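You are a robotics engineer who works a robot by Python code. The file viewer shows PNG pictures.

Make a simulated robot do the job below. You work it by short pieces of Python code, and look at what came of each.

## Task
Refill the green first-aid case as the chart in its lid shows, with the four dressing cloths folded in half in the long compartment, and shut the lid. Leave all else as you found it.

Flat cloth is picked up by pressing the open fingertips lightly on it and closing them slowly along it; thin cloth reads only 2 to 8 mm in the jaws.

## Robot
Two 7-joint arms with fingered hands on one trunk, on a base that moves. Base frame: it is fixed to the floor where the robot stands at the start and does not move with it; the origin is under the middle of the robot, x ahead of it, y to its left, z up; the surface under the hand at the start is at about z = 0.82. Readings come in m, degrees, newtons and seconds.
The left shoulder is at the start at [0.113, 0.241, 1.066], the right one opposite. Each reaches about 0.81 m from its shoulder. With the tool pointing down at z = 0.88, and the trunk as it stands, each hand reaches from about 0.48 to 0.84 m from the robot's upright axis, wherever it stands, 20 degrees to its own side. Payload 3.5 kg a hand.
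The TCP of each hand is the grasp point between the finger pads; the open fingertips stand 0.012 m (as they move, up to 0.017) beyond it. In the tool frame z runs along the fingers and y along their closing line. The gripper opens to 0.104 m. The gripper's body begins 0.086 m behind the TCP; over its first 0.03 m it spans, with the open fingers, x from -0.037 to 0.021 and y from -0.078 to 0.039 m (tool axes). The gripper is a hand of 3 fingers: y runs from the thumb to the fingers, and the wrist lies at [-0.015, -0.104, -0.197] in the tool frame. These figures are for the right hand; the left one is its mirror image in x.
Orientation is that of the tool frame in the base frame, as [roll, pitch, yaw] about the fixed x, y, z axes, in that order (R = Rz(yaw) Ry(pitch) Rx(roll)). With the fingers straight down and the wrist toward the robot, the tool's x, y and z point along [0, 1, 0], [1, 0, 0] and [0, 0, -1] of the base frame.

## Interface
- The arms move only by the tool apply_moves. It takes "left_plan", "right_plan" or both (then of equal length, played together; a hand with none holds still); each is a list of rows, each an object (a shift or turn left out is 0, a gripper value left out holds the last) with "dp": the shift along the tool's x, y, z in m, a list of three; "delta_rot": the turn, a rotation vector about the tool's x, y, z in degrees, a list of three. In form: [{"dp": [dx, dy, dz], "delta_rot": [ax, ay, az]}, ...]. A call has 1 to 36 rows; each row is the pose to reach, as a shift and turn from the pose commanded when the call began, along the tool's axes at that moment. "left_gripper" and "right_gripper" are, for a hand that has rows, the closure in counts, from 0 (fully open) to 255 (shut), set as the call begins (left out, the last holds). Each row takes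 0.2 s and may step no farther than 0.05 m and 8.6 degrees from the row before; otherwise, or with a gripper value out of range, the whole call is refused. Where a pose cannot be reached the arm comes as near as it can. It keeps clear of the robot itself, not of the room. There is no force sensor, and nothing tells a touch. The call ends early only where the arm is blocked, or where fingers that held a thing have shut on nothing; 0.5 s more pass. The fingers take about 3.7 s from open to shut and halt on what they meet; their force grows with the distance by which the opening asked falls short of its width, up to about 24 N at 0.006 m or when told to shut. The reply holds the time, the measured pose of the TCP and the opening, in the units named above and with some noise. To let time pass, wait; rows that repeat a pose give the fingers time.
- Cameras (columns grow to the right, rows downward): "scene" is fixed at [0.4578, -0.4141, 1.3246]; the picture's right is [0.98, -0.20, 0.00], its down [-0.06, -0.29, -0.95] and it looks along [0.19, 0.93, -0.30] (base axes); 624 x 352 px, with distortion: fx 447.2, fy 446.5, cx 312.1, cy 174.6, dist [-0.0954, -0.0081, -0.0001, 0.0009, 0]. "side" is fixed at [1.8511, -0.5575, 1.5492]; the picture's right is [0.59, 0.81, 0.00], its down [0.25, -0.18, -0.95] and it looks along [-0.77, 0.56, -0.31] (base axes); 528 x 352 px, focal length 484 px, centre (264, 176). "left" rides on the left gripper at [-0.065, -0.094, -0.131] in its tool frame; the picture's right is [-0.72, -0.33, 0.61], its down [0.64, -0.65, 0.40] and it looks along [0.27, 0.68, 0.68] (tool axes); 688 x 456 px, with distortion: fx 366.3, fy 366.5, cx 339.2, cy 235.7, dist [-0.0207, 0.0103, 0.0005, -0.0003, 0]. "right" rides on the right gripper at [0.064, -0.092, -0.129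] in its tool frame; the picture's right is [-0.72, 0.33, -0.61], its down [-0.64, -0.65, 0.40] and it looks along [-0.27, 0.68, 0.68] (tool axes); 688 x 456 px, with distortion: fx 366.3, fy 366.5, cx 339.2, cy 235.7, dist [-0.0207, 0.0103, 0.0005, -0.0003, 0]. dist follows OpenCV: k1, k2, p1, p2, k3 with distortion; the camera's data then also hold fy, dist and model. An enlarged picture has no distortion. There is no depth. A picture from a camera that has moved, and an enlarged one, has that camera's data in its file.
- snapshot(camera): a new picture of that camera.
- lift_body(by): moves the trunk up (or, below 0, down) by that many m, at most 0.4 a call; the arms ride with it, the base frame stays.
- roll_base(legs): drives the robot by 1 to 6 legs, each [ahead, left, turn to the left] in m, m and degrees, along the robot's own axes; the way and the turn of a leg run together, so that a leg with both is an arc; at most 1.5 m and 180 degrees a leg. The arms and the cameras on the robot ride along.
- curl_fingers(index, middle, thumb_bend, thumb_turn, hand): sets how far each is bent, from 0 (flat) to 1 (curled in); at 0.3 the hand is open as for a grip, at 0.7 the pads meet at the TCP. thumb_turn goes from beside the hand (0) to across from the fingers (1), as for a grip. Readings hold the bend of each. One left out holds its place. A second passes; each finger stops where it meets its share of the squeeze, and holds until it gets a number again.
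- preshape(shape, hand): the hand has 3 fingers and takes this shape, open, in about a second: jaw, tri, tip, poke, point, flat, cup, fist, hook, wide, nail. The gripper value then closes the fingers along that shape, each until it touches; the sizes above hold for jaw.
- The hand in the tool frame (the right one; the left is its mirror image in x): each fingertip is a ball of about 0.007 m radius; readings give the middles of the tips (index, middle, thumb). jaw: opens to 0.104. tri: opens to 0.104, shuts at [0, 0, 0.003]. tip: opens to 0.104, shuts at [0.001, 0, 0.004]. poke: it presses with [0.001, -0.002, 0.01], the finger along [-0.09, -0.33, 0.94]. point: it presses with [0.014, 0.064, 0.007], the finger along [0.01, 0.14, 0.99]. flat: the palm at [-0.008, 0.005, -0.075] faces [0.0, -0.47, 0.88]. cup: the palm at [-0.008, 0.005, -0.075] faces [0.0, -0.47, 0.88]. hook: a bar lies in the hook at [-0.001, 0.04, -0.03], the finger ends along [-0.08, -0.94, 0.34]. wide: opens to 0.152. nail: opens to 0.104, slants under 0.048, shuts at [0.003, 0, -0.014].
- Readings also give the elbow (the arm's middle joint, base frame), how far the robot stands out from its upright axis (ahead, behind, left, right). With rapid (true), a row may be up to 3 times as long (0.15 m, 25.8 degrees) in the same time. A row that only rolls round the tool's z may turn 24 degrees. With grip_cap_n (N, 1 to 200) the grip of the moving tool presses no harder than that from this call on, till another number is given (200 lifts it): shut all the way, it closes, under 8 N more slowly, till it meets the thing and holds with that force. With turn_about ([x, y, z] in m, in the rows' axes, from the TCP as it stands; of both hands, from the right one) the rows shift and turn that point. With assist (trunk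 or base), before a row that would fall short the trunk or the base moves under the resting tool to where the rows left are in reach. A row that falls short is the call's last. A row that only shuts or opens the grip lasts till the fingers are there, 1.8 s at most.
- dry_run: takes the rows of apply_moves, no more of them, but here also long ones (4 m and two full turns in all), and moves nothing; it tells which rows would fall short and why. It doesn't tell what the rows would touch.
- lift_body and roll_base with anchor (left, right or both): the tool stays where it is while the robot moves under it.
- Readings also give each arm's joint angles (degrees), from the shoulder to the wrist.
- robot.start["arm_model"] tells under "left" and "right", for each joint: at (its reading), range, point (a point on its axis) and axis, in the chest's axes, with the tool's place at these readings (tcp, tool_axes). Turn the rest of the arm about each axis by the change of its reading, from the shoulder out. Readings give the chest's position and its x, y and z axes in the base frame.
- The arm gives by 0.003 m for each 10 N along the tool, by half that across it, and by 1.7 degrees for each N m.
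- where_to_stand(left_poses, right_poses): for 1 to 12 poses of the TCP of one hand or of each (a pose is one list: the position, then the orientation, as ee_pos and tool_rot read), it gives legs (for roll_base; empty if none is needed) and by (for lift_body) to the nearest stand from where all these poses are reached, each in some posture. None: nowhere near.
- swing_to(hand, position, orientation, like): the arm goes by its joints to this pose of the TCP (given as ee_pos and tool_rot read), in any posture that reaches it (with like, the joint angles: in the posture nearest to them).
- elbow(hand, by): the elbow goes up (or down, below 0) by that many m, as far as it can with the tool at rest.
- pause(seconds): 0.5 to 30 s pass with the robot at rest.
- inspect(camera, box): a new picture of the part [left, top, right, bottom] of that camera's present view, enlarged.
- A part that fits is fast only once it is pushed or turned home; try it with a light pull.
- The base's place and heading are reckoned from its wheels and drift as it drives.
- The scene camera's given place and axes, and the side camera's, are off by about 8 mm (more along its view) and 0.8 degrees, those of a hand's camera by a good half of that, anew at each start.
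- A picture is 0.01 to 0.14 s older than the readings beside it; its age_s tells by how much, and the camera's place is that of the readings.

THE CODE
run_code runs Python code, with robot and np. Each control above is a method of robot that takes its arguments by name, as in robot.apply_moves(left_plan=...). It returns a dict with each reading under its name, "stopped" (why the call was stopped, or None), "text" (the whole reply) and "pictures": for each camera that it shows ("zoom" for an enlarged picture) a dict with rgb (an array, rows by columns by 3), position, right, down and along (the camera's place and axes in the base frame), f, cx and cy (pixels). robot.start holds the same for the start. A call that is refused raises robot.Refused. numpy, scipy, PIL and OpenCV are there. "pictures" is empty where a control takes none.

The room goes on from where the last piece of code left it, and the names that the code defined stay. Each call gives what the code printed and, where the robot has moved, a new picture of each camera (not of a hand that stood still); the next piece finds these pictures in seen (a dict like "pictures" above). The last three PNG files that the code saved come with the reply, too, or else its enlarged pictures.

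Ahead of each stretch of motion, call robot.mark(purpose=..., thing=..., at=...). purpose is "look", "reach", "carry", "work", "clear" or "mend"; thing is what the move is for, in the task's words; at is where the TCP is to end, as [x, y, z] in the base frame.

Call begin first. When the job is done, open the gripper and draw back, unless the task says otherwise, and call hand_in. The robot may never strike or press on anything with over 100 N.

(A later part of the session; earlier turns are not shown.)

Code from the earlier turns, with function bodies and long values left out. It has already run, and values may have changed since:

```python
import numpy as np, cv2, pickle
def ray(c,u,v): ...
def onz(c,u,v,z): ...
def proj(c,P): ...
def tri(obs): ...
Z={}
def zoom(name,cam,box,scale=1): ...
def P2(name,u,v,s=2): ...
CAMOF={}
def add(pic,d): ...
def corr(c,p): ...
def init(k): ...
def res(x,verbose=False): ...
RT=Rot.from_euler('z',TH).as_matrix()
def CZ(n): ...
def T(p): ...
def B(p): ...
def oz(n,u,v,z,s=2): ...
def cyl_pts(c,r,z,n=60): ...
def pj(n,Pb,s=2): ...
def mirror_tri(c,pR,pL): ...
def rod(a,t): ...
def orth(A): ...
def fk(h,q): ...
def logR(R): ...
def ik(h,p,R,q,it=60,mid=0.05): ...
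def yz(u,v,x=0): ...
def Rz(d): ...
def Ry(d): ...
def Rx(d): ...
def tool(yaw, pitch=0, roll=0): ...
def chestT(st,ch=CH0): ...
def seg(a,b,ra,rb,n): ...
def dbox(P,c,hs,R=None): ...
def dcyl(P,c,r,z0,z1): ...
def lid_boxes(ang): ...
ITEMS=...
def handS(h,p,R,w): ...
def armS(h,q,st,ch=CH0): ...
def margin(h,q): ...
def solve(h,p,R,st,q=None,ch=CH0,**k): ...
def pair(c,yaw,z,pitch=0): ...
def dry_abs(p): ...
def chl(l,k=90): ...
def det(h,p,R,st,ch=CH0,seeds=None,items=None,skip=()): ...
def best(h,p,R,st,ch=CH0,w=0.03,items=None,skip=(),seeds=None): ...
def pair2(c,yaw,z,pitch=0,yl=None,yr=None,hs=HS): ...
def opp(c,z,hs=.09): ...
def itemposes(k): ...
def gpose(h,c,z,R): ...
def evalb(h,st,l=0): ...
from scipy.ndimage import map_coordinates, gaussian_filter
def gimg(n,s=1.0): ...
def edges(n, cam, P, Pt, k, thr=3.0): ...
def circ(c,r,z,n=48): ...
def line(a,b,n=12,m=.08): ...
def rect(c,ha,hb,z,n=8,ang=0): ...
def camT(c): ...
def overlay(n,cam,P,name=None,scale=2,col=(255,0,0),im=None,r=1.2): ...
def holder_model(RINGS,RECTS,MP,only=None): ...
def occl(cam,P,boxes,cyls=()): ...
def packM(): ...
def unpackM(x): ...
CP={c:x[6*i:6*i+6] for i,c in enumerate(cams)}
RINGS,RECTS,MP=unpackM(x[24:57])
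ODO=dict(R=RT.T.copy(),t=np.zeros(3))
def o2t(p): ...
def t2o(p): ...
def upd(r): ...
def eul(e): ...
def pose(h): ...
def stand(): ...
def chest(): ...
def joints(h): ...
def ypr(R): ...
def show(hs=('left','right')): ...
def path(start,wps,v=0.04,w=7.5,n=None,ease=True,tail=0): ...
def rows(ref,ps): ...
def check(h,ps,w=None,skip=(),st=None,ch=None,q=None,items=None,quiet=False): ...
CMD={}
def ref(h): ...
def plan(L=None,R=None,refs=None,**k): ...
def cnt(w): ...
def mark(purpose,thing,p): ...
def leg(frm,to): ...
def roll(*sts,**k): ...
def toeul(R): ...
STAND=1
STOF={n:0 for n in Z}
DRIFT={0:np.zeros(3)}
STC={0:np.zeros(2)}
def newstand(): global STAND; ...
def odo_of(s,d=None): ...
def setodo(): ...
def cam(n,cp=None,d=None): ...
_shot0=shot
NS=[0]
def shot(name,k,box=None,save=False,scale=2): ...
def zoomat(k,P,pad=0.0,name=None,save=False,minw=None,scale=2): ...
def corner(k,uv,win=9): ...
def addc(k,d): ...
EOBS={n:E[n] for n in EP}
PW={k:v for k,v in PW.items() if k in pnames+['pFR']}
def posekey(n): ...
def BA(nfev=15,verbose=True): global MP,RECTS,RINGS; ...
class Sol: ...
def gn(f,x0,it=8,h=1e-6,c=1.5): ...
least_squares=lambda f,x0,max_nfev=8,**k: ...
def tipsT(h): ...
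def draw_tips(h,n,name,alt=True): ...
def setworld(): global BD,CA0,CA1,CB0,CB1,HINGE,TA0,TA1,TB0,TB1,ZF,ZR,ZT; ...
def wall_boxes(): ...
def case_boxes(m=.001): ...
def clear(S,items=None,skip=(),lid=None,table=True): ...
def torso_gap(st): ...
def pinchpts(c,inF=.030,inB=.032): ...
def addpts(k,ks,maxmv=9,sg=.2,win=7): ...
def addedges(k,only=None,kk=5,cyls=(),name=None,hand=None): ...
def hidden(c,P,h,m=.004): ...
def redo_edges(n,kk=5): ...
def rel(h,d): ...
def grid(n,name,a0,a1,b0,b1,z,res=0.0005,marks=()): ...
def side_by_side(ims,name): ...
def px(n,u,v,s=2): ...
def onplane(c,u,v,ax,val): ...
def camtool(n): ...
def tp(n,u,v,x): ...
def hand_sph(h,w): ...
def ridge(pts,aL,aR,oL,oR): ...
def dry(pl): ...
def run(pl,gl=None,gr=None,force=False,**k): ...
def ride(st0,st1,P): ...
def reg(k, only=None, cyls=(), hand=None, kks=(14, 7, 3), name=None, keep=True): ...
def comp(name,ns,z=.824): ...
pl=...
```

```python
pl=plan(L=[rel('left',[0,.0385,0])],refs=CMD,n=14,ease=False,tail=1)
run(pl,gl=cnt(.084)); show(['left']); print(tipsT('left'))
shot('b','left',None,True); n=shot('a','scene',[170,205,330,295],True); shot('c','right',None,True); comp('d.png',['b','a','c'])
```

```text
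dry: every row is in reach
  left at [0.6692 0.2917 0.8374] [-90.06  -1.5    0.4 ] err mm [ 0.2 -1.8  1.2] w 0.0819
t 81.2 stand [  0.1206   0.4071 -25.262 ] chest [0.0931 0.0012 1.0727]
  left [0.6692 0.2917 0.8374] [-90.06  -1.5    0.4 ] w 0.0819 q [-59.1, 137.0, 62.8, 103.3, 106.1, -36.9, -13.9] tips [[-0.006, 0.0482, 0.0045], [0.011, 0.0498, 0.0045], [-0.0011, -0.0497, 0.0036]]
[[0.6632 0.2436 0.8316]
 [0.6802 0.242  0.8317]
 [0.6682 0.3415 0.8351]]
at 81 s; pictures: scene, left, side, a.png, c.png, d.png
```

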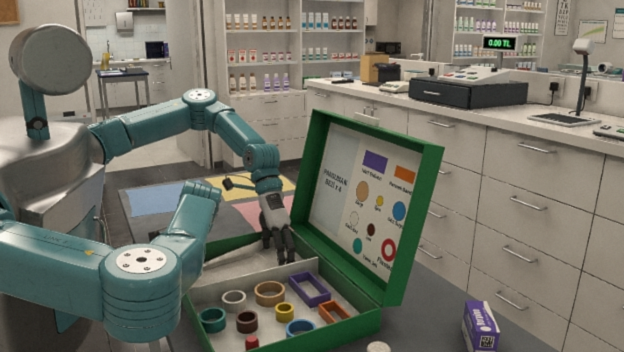

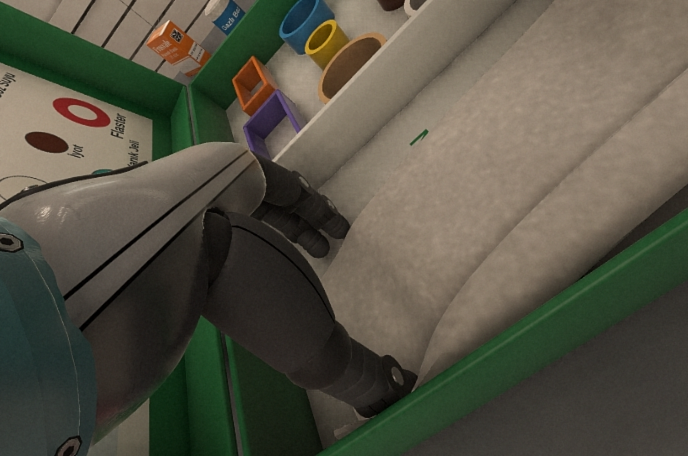

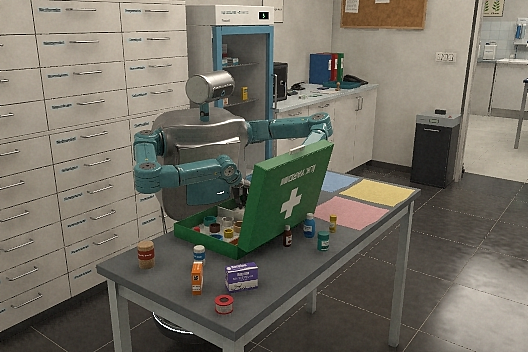

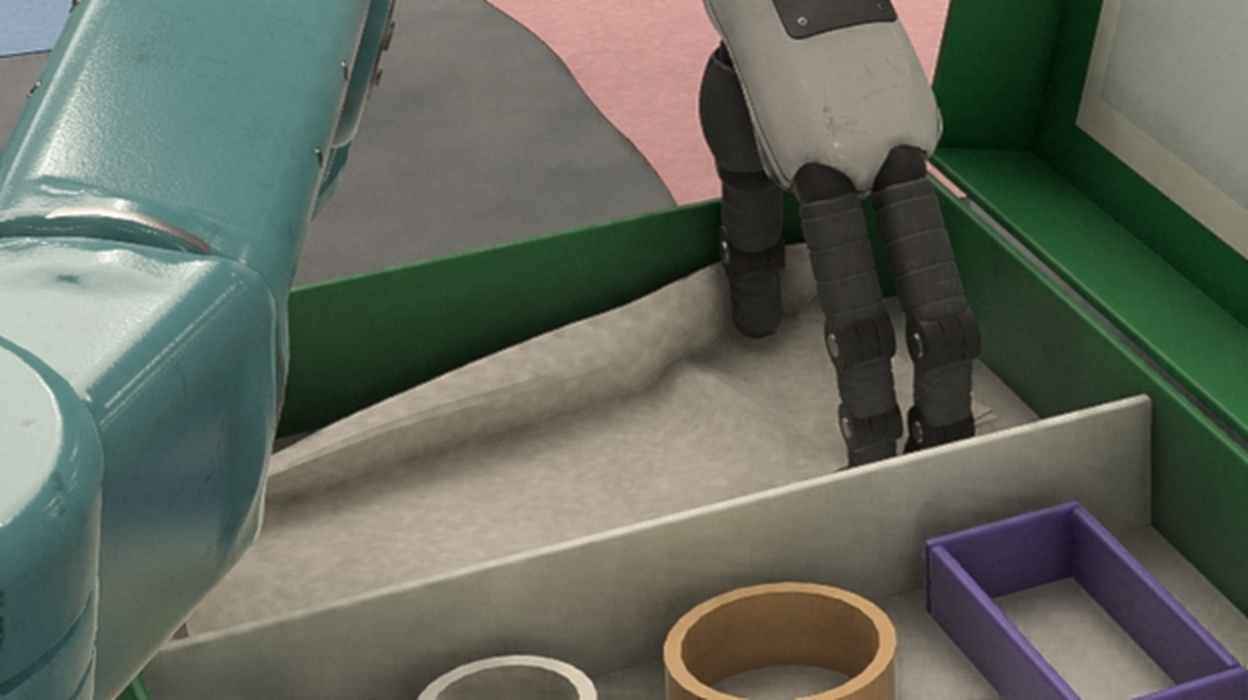

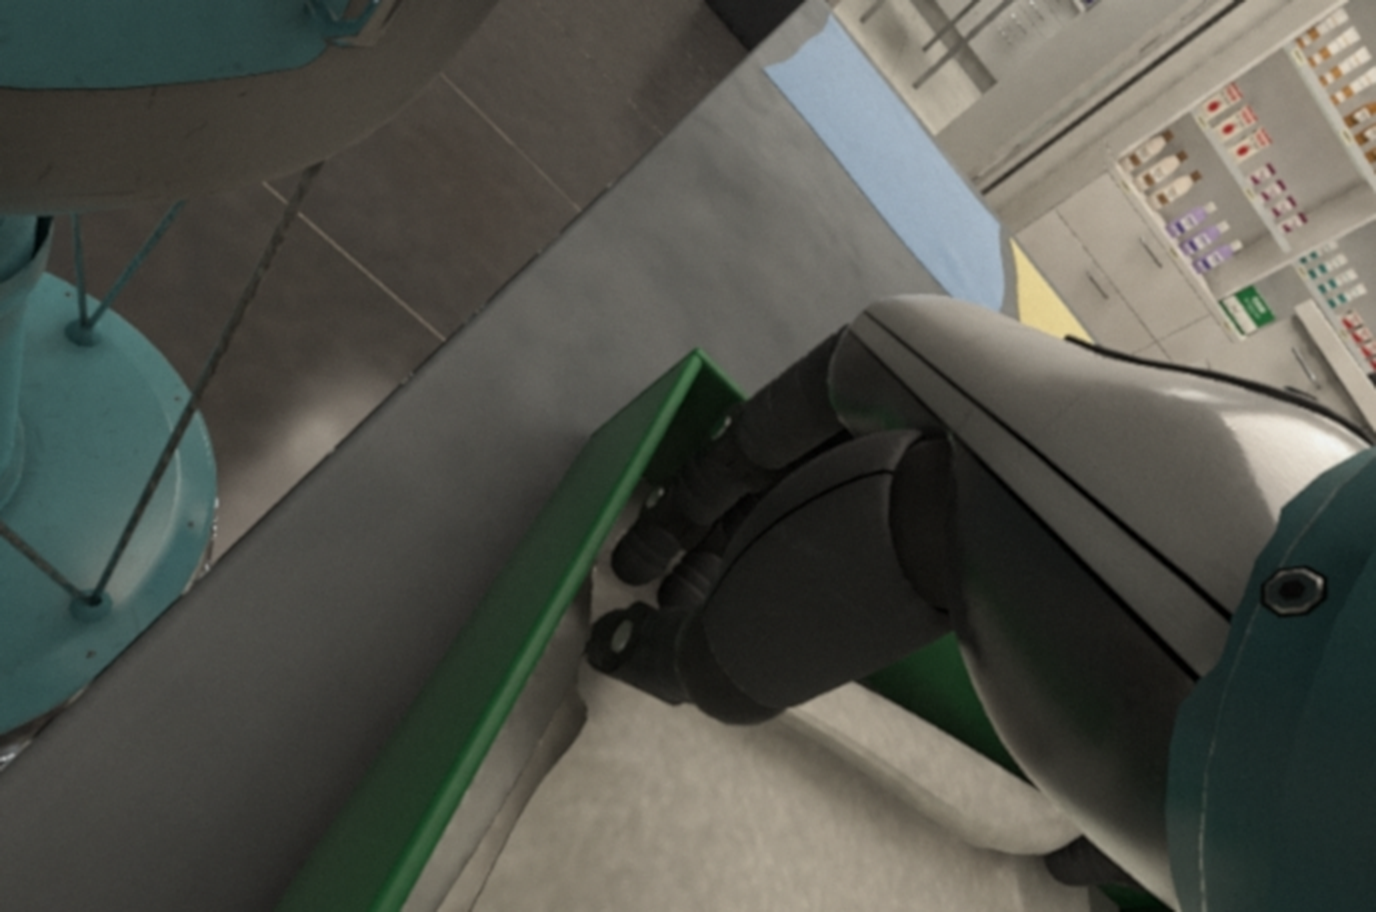

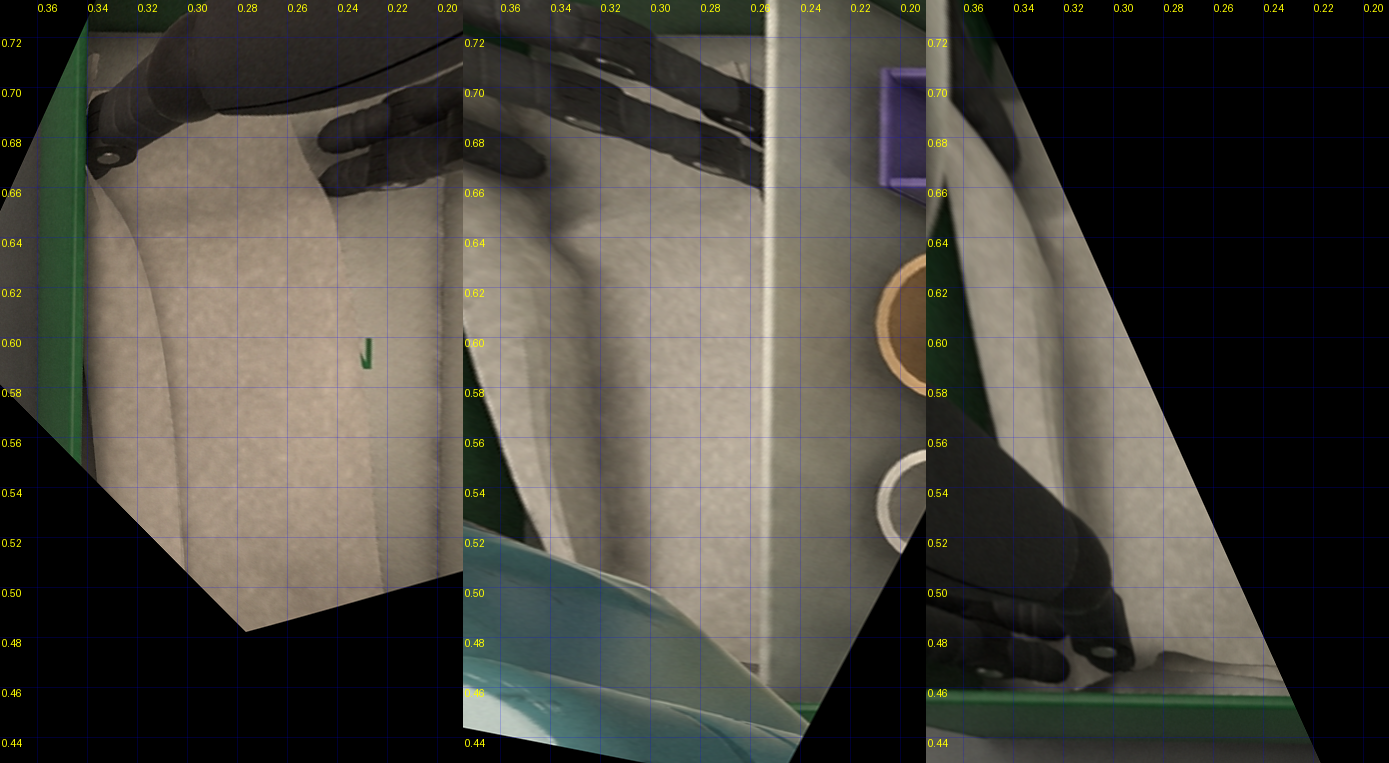

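```python
for n in Z:
    if CAMOF.get(n) in('scene','side'): STOF[n]=0
FIX=0
def cam(n,cp=None,d=None):
    k=CAMOF[n]; c=corr(Z[n],CP[k] if cp is None else cp); R,t=odo_of(STOF[n],d)
    c['position']=R@c['position']+t
    for a in('right','down','along'): c[a]=R@c[a]
    return c
def shot(name,k,box=None,save=False,scale=2):
    if name is None: NS[0]+=1; name=f'p{NS[0]}'
    _shot0(name,k,box,save,scale); STOF[name]=FIX if k in('scene','side') else STAND; return name
def fitdrift(ns,sels,d0,rng_=.014,rot=(0,)):
    P,Pt=holder_model(RINGS,RECTS,MP); Gs=[]
    for n in ns:
        im=gimg(n,1.5); G=np.sqrt(sum(np.gradient(im[...,i],axis=a)**2 for i in range(3) for a in(0,1))); Gs.append(np.minimum(G/np.percentile(G,93),1))
    b=(-1,d0); s_=STOF[ns[0]]; cc=np.r_[P.mean(0)[:2]-STC[s_]]
    for th in np.radians(rot):
        dd=d0+[th*cc[1],-th*cc[0],th]; cs=[cam(n,None,dd) for n in ns]
        for da in np.arange(-rng_,rng_+1e-4,.001):
            for db in np.arange(-rng_,rng_+1e-4,.001):
                s=0
                for c,G,sel in zip(cs,Gs,sels): uv=proj(c,P[sel][::2]-[da,db,0]); s+=map_coordinates(G,[uv[:,1],uv[:,0]],order=1).sum()
                if s>b[0]: b=(s,dd+[da,db,0])
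    d=b[1]; d1=d.copy()
    for kk in(5,3,3):
        E_=[]
        for n,sel in zip(ns,sels): ok,uv,nr=edges(n,cam(n,None,d),P,Pt,kk); ok&=sel; E_.append((ok,uv[ok],nr[ok]))
        s=gn(lambda x:np.concatenate([((proj(cam(n,None,x),P[e[0]])-e[1])*e[2]).sum(1)/.7 for n,e in zip(ns,E_)]+[(x-d1)/.01]),d); d=s.x
    return d,E_,np.median(np.abs(s.fun))*.7
def visible(n,only=None,cyls=(),hands=('left','right'),boxes=()):
    P,_=holder_model(RINGS,RECTS,MP); Q=holder_model(RINGS,RECTS,MP,only)[0]; c=cam(n); uv=proj(c,P); H,W=Z[n]['rgb'].shape[:2]
    sel=(np.abs(P[:,None,:]-Q[None]).sum(2).min(1)<1e-9)&occl(c,P,case_boxes()+list(boxes),cyls)&(uv[:,0]>0)&(uv[:,0]<W)&(uv[:,1]>0)&(uv[:,1]<H)&(((P-c['position'])@c['along'])>.03)
    for h in hands: sel&=~hidden(c,P,h)
    return sel
def case_items():
    cy=[(v[1],v[2]+.001,v[4],v[4]+v[3]) for v in ITEMS.values() if v[0]=='c']
    bx=[(np.r_[v[1],v[4]+v[3]/2],np.r_[v[2],v[3]/2]+.001,Rz(v[5])) for v in ITEMS.values() if v[0]=='b']
    return cy,bx
def ringshot(k,only=None):
    cy,bx=case_items(); cy=[c for c in cy if c[0][0]<CA1 and c[0][1]>CB0]; f=shot('full_'+k,k); sel=visible(f,only,cy,boxes=bx); n=zoomat(k,holder_model(RINGS,RECTS,MP)[0][sel],12); return n,visible(n,only,cy,boxes=bx)
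def reg(k,only=None,name=None,keep=True,rng_=.012,rot=(0,)):
    n,sel=ringshot(k,only); d0=DRIFT[STAND].copy(); P=holder_model(RINGS,RECTS,MP)[0]; p0=pose(k)[0]
    d,E_,m=fitdrift([n],[sel],d0,rng_,rot); DRIFT[STAND]=d; setodo(); print(n,k,E_[0][0].sum(),'hand shift mm',((pose(k)[0]-p0)*1e3).round(1),'deg',np.degrees(d-d0)[2].round(2),'med px',round(m,2))
    if keep: EOBS[n]=E_[0]
    if name: overlay(n,cam(n),P[E_[0][0]],name)
    return n
TABLEPTS={k:v.copy() for k,v in PW.items() if k[0] in 'bywpt' and len(k)==3}
def casemoved(only=None,name=None,apply=True,rng_=.014,rot=(-2,-1,0,1,2)):
    global FIX,TA0,TA1,TB0,TB1,STAND
    n,sel=ringshot('scene',only); new=max(DRIFT)+1; STC[new]=np.array([.58,.1]); R0,t0=odo_of(FIX); c=np.r_[STC[new],0]
    d0=np.r_[(R0@RT@c+t0-c)[:2],DRIFT[FIX][2]]; DRIFT[new]=d0; STOF[n]=new
    d,E_,m=fitdrift([n],[sel],d0,rng_,rot); DRIFT[new]=d; print('case moved by mm/deg',(-(d-d0)*[1e3,1e3,57.3]).round(2),'med px',round(m,2),E_[0][0].sum())
    if name: overlay(n,cam(n),holder_model(RINGS,RECTS,MP)[0][E_[0][0]],name)
    if not apply: DRIFT.pop(new); STOF[n]=FIX; return
    R1,t1=odo_of(new); dR=R1@R0.T; dt=t1-dR@t0; FIX=new; EOBS[n]=E_[0]; dth=np.degrees(d-d0)[2]
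    for k,v in ITEMS.items():
        if not(v[1][0]<CA1 and CB0<v[1][1]<CB1):
            v[1]=tuple((dR@np.r_[v[1],0]+dt)[:2])
            if v[0]=='b': v[5]+=dth
    for k in TABLEPTS: TABLEPTS[k]=dR@TABLEPTS[k]+dt
    for h in CMD: CMD[h]=(dR@CMD[h][0]+dt,dR@CMD[h][1])
    ODO['R'],ODO['t']=dR@ODO['R'],dR@ODO['t']+dt; newstand(); settable()
def settable():
    global TA0,TA1,TB0,TB1
    Q=TABLEPTS; TA0=min(Q['tFL'][0],Q['tFR'][0]); TA1=max(Q['tBL'][0],Q['tBR'][0]); TB0=min(Q['tFR'][1],Q['tBR'][1]); TB1=max(Q['tFL'][1],Q['tBL'][1])
casemoved(name='o.png'); show(); print(tipsT('left'),tipsT('right'),TABLEPTS['tFL'],TABLEPTS['tFR'])
n=reg('left',keep=False)
shot('b','left',None); shot('a','scene',[170,205,330,295]); shot('c','right',None); comp('d.png',['b','a','c'])
```

```text
case moved by mm/deg [ -0.96 -11.02  -0.73] med px 0.2 646
t 81.2 stand [  0.1177   0.4122 -24.5354] chest [0.0931 0.0012 1.0727]
  left [0.6677 0.3038 0.8374] [-89.34  -1.5    0.4 ] w 0.0819 q [-59.1, 137.0, 62.8, 103.3, 106.1, -36.9, -13.9] tips [[-0.006, 0.0482, 0.0045], [0.011, 0.0498, 0.0045], [-0.0011, -0.0497, 0.0036]]
  right [0.4707 0.3178 0.8384] [90.76  3.   -0.3 ] w 0.009 q [96.4, 20.3, -88.3, 112.3, 99.8, -55.6, -28.7] tips [[0.0056, 0.0101, 0.0041], [-0.0112, 0.0111, 0.0039], [-0.0007, -0.0117, 0.0034]]
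[[0.6623 0.2557 0.8316]
 [0.6794 0.2543 0.8317]
 [0.6661 0.3536 0.8351]] [[0.465  0.3281 0.8348]
 [0.4817 0.3293 0.8351]
 [0.4716 0.3063 0.8344]] [0.3838 0.9899 0.8172] [ 0.4005 -0.3027  0.8171]
p28 left 312 hand shift mm [-0.7 -0.2  0. ] deg 0.21 med px 0.24
at 81 s; pictures: o.png, d.png
```

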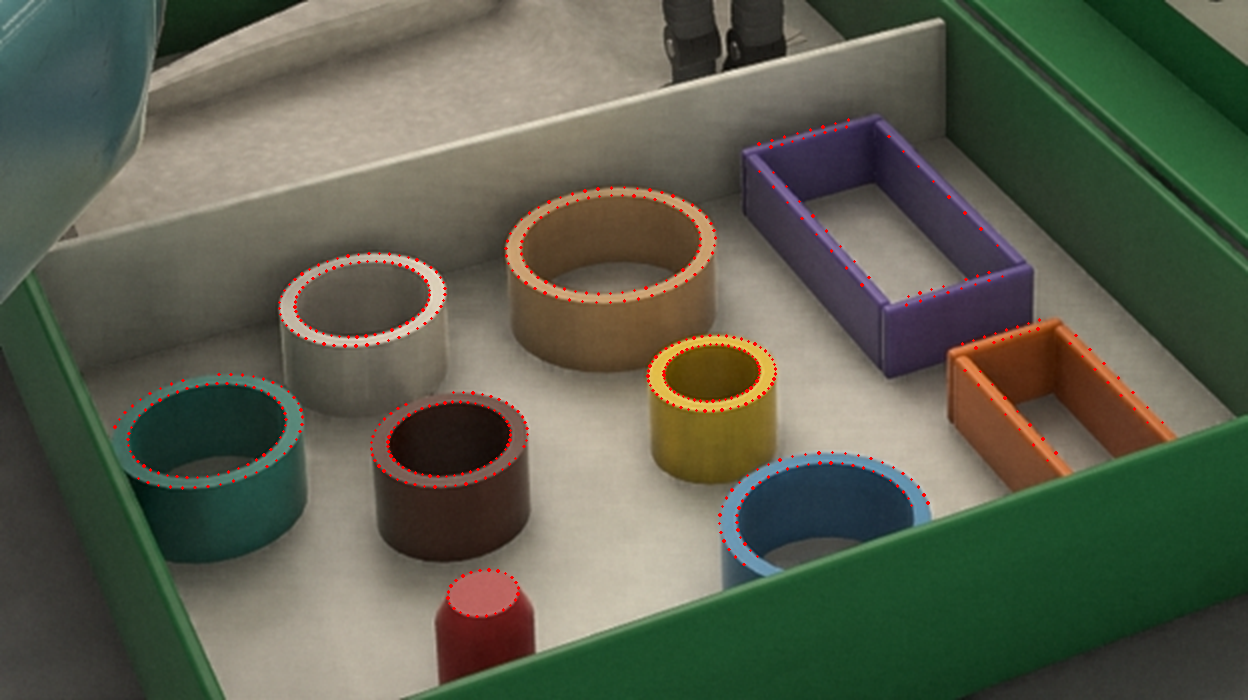

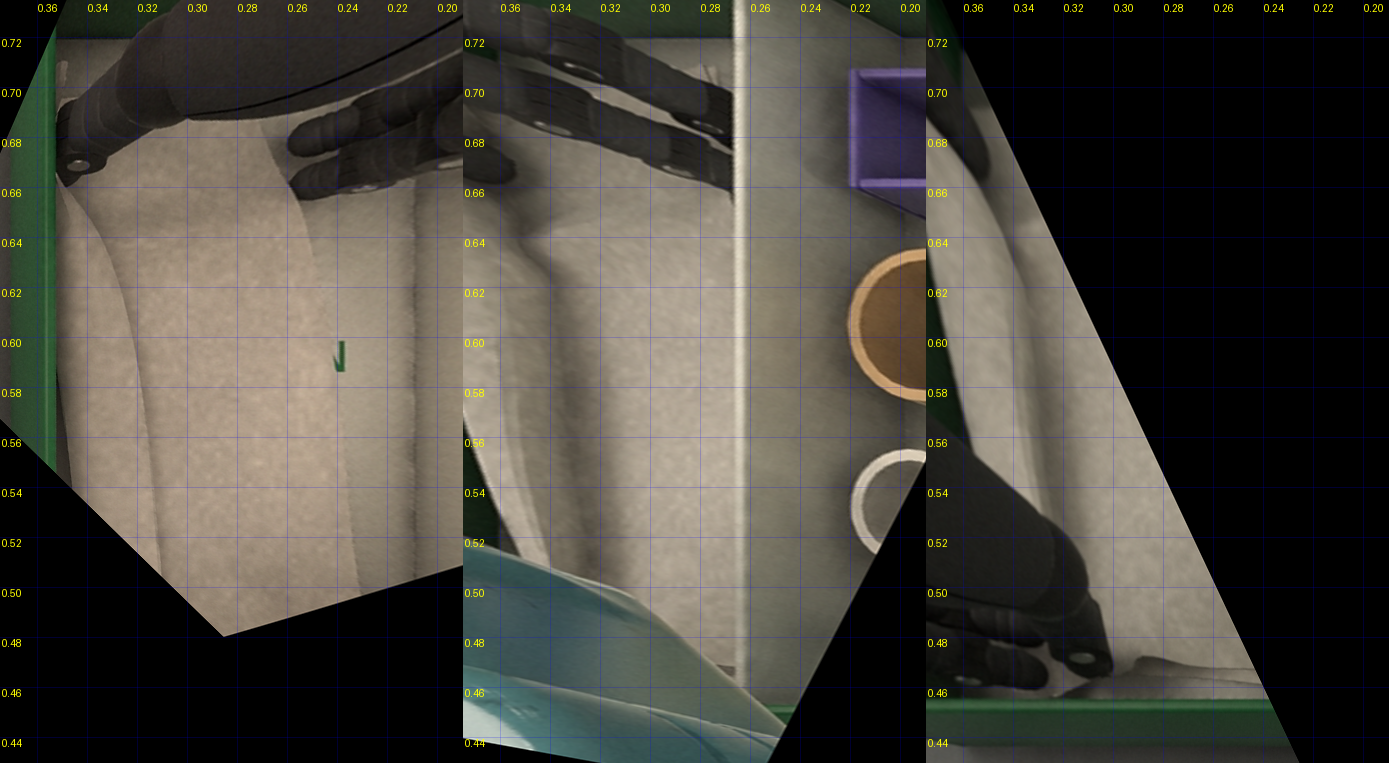

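```python
pl=plan(L=[(np.array([.667,.2985,.8418]),tool(-90,7))],n=3); run(pl); print(tipsT('left'))
pl=plan(L=[rel('left',[-.006,-.008,-.0047])],refs=CMD,n=12,ease=False); run(pl,gl=cnt(.014)); print(tipsT('left'))
def look(box=[170,205,330,295]):
    shot('b','left',None,True); shot('a','scene',box,True); shot('c','right',None); comp('d.png',['b','a','c'])
look()
```

```text
dry: every row is in reach
  left at [0.6673 0.3001 0.8411] [-90.02   6.3   -0.4 ] err mm [ 0.3  1.6 -0.7] w 0.0819
[[0.6613 0.2517 0.842 ]
 [0.6783 0.2501 0.842 ]
 [0.6667 0.3502 0.8332]]
  dry: every row is in reach
  left at [0.6612 0.2914 0.8384] [-90.12   6.5   -0.2 ] err mm [0.2 0.9 1.3] w 0.0131
[[0.6554 0.2777 0.8368]
 [0.6717 0.2772 0.8365]
 [0.661  0.3046 0.8338]]
at 86 s; pictures: scene, left, side, b.png, a.png, d.png
```

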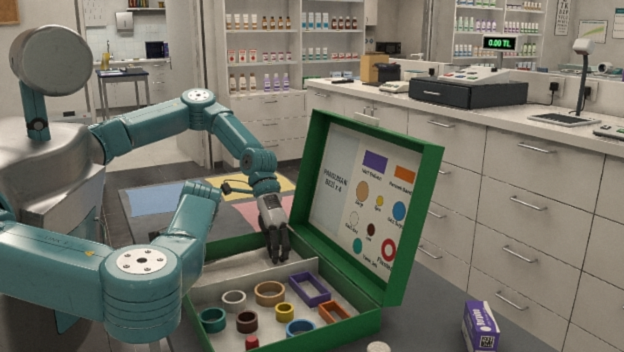

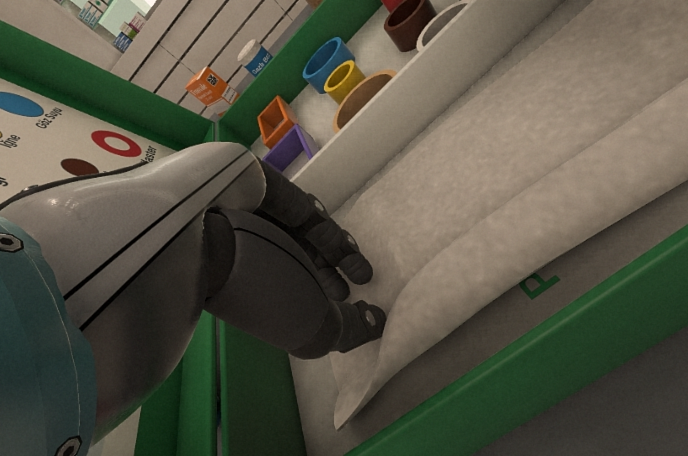

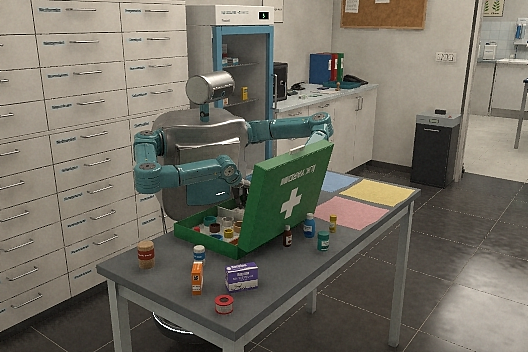

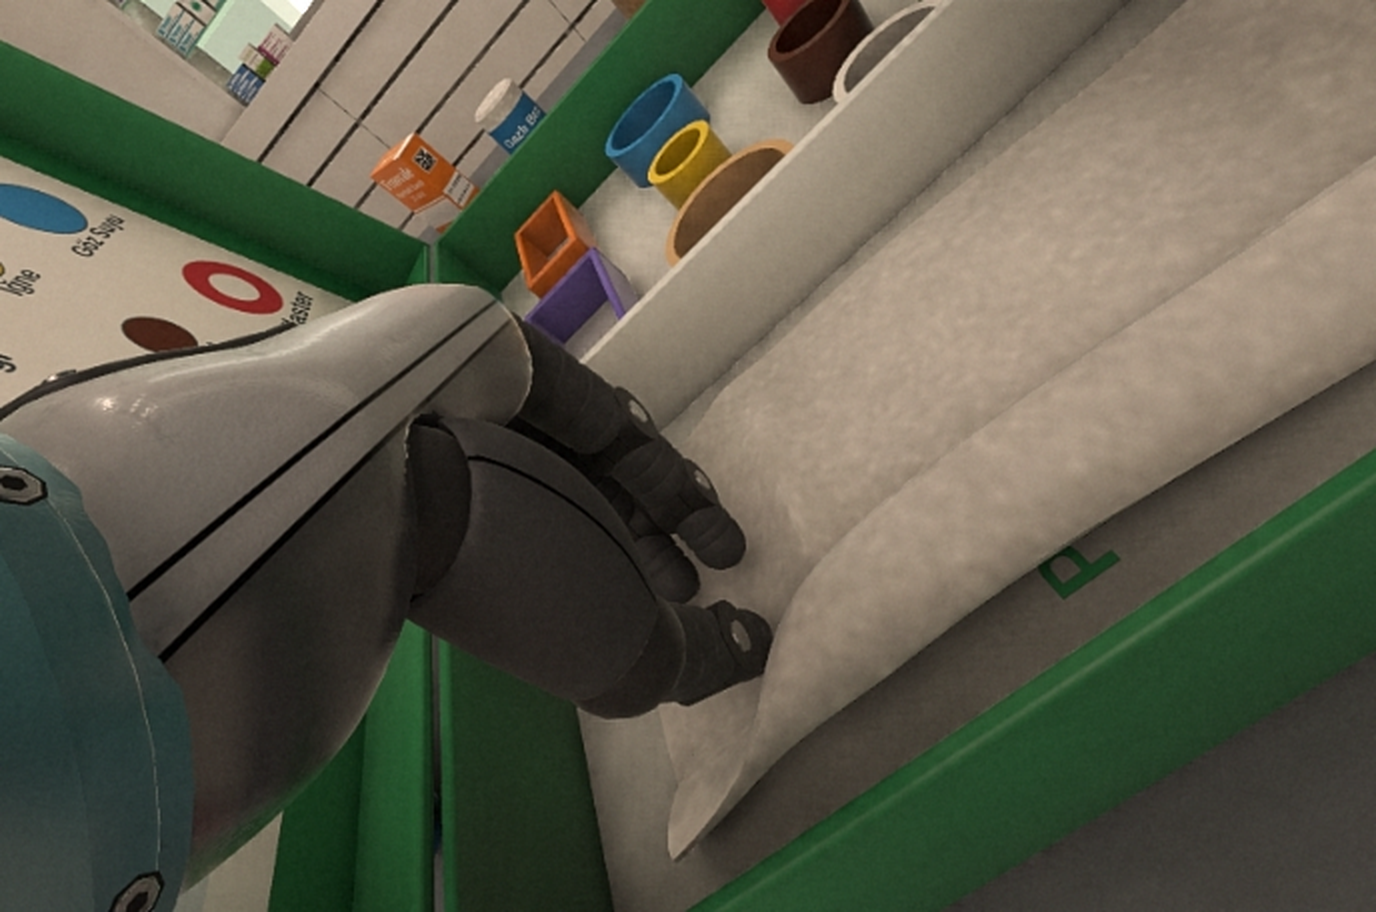

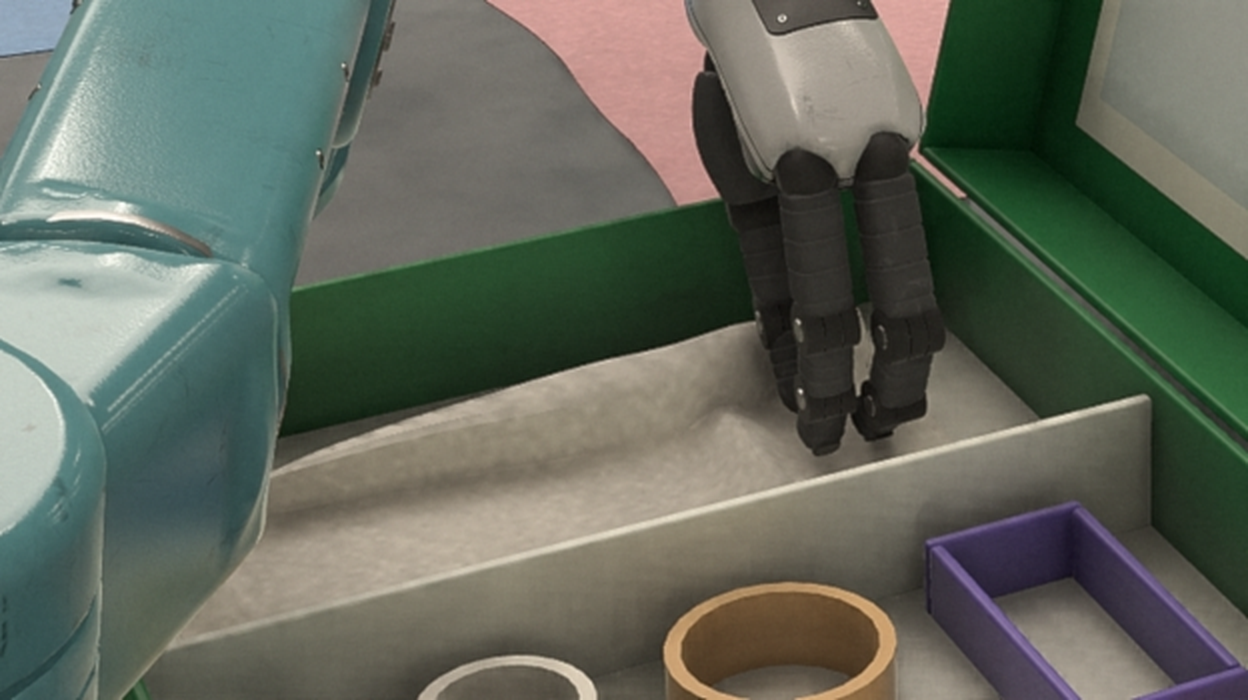

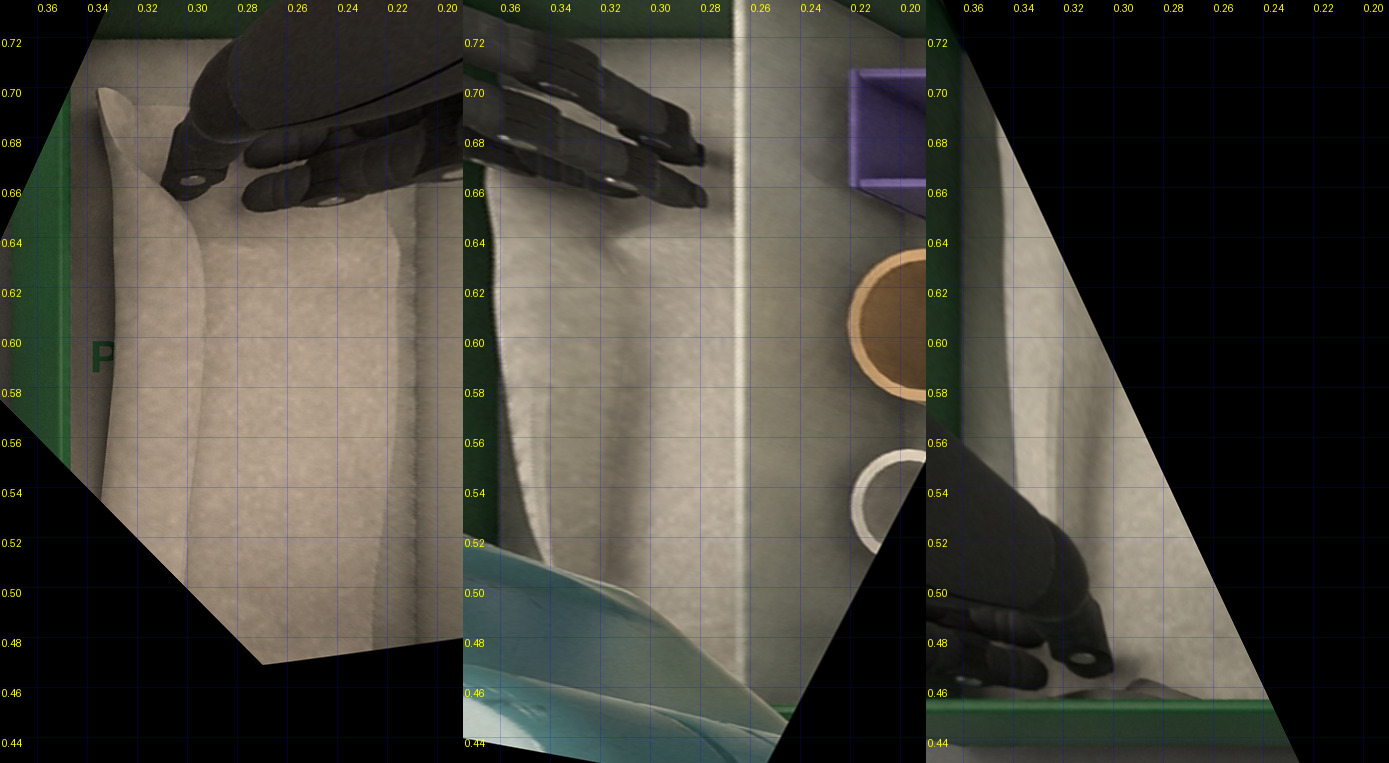

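```python
mark('clear','white dressing cloth',[.57,.36,.96])
pl=plan(L=[rel('left',[0,.003,.005]),rel('left',[0,.024,.008]),rel('left',[0,.03,.04]),(np.array([.65,.37,.96]),tool(-90))],R=[rel('right',[0,0,.006]),rel('right',[0,0,.012]),rel('right',[.003,.005,.045]),(np.array([.47,.35,.96]),tool(90))],refs=CMD,v=.016)
for h in pl: check(h,pl[h][1],skip=('table',))
run(pl); look([150,205,330,310])
```

```text
left: n=12 ikerr=0.0000 margin=(9, 0) hand=(0.0101, 'case', 2) arm=(0.0621, 'lid', 0) self=(0.083, 0) qend=[-37. 124.  59. 111. 123. -50. -22.]
  right: n=12 ikerr=0.0000 margin=(32, 0) hand=(0.0114, 'case', 0) arm=(0.1172, 'case', 0) self=(0.032, 11) qend=[109.  11. -77. 108. 109. -67. -17.]
  dry: every row is in reach
  left at [0.6497 0.3698 0.9587] [-90.02  -0.5   -0.3 ] err mm [-0.3 -0.2 -1.3] w 0.0138
  right at [0.4689 0.349  0.9602] [90.08  0.   -0.4 ] err mm [-1.1 -1.   0.2] w 0.0092
at 89 s; pictures: scene, right, left, side, b.png, a.png, d.png
```

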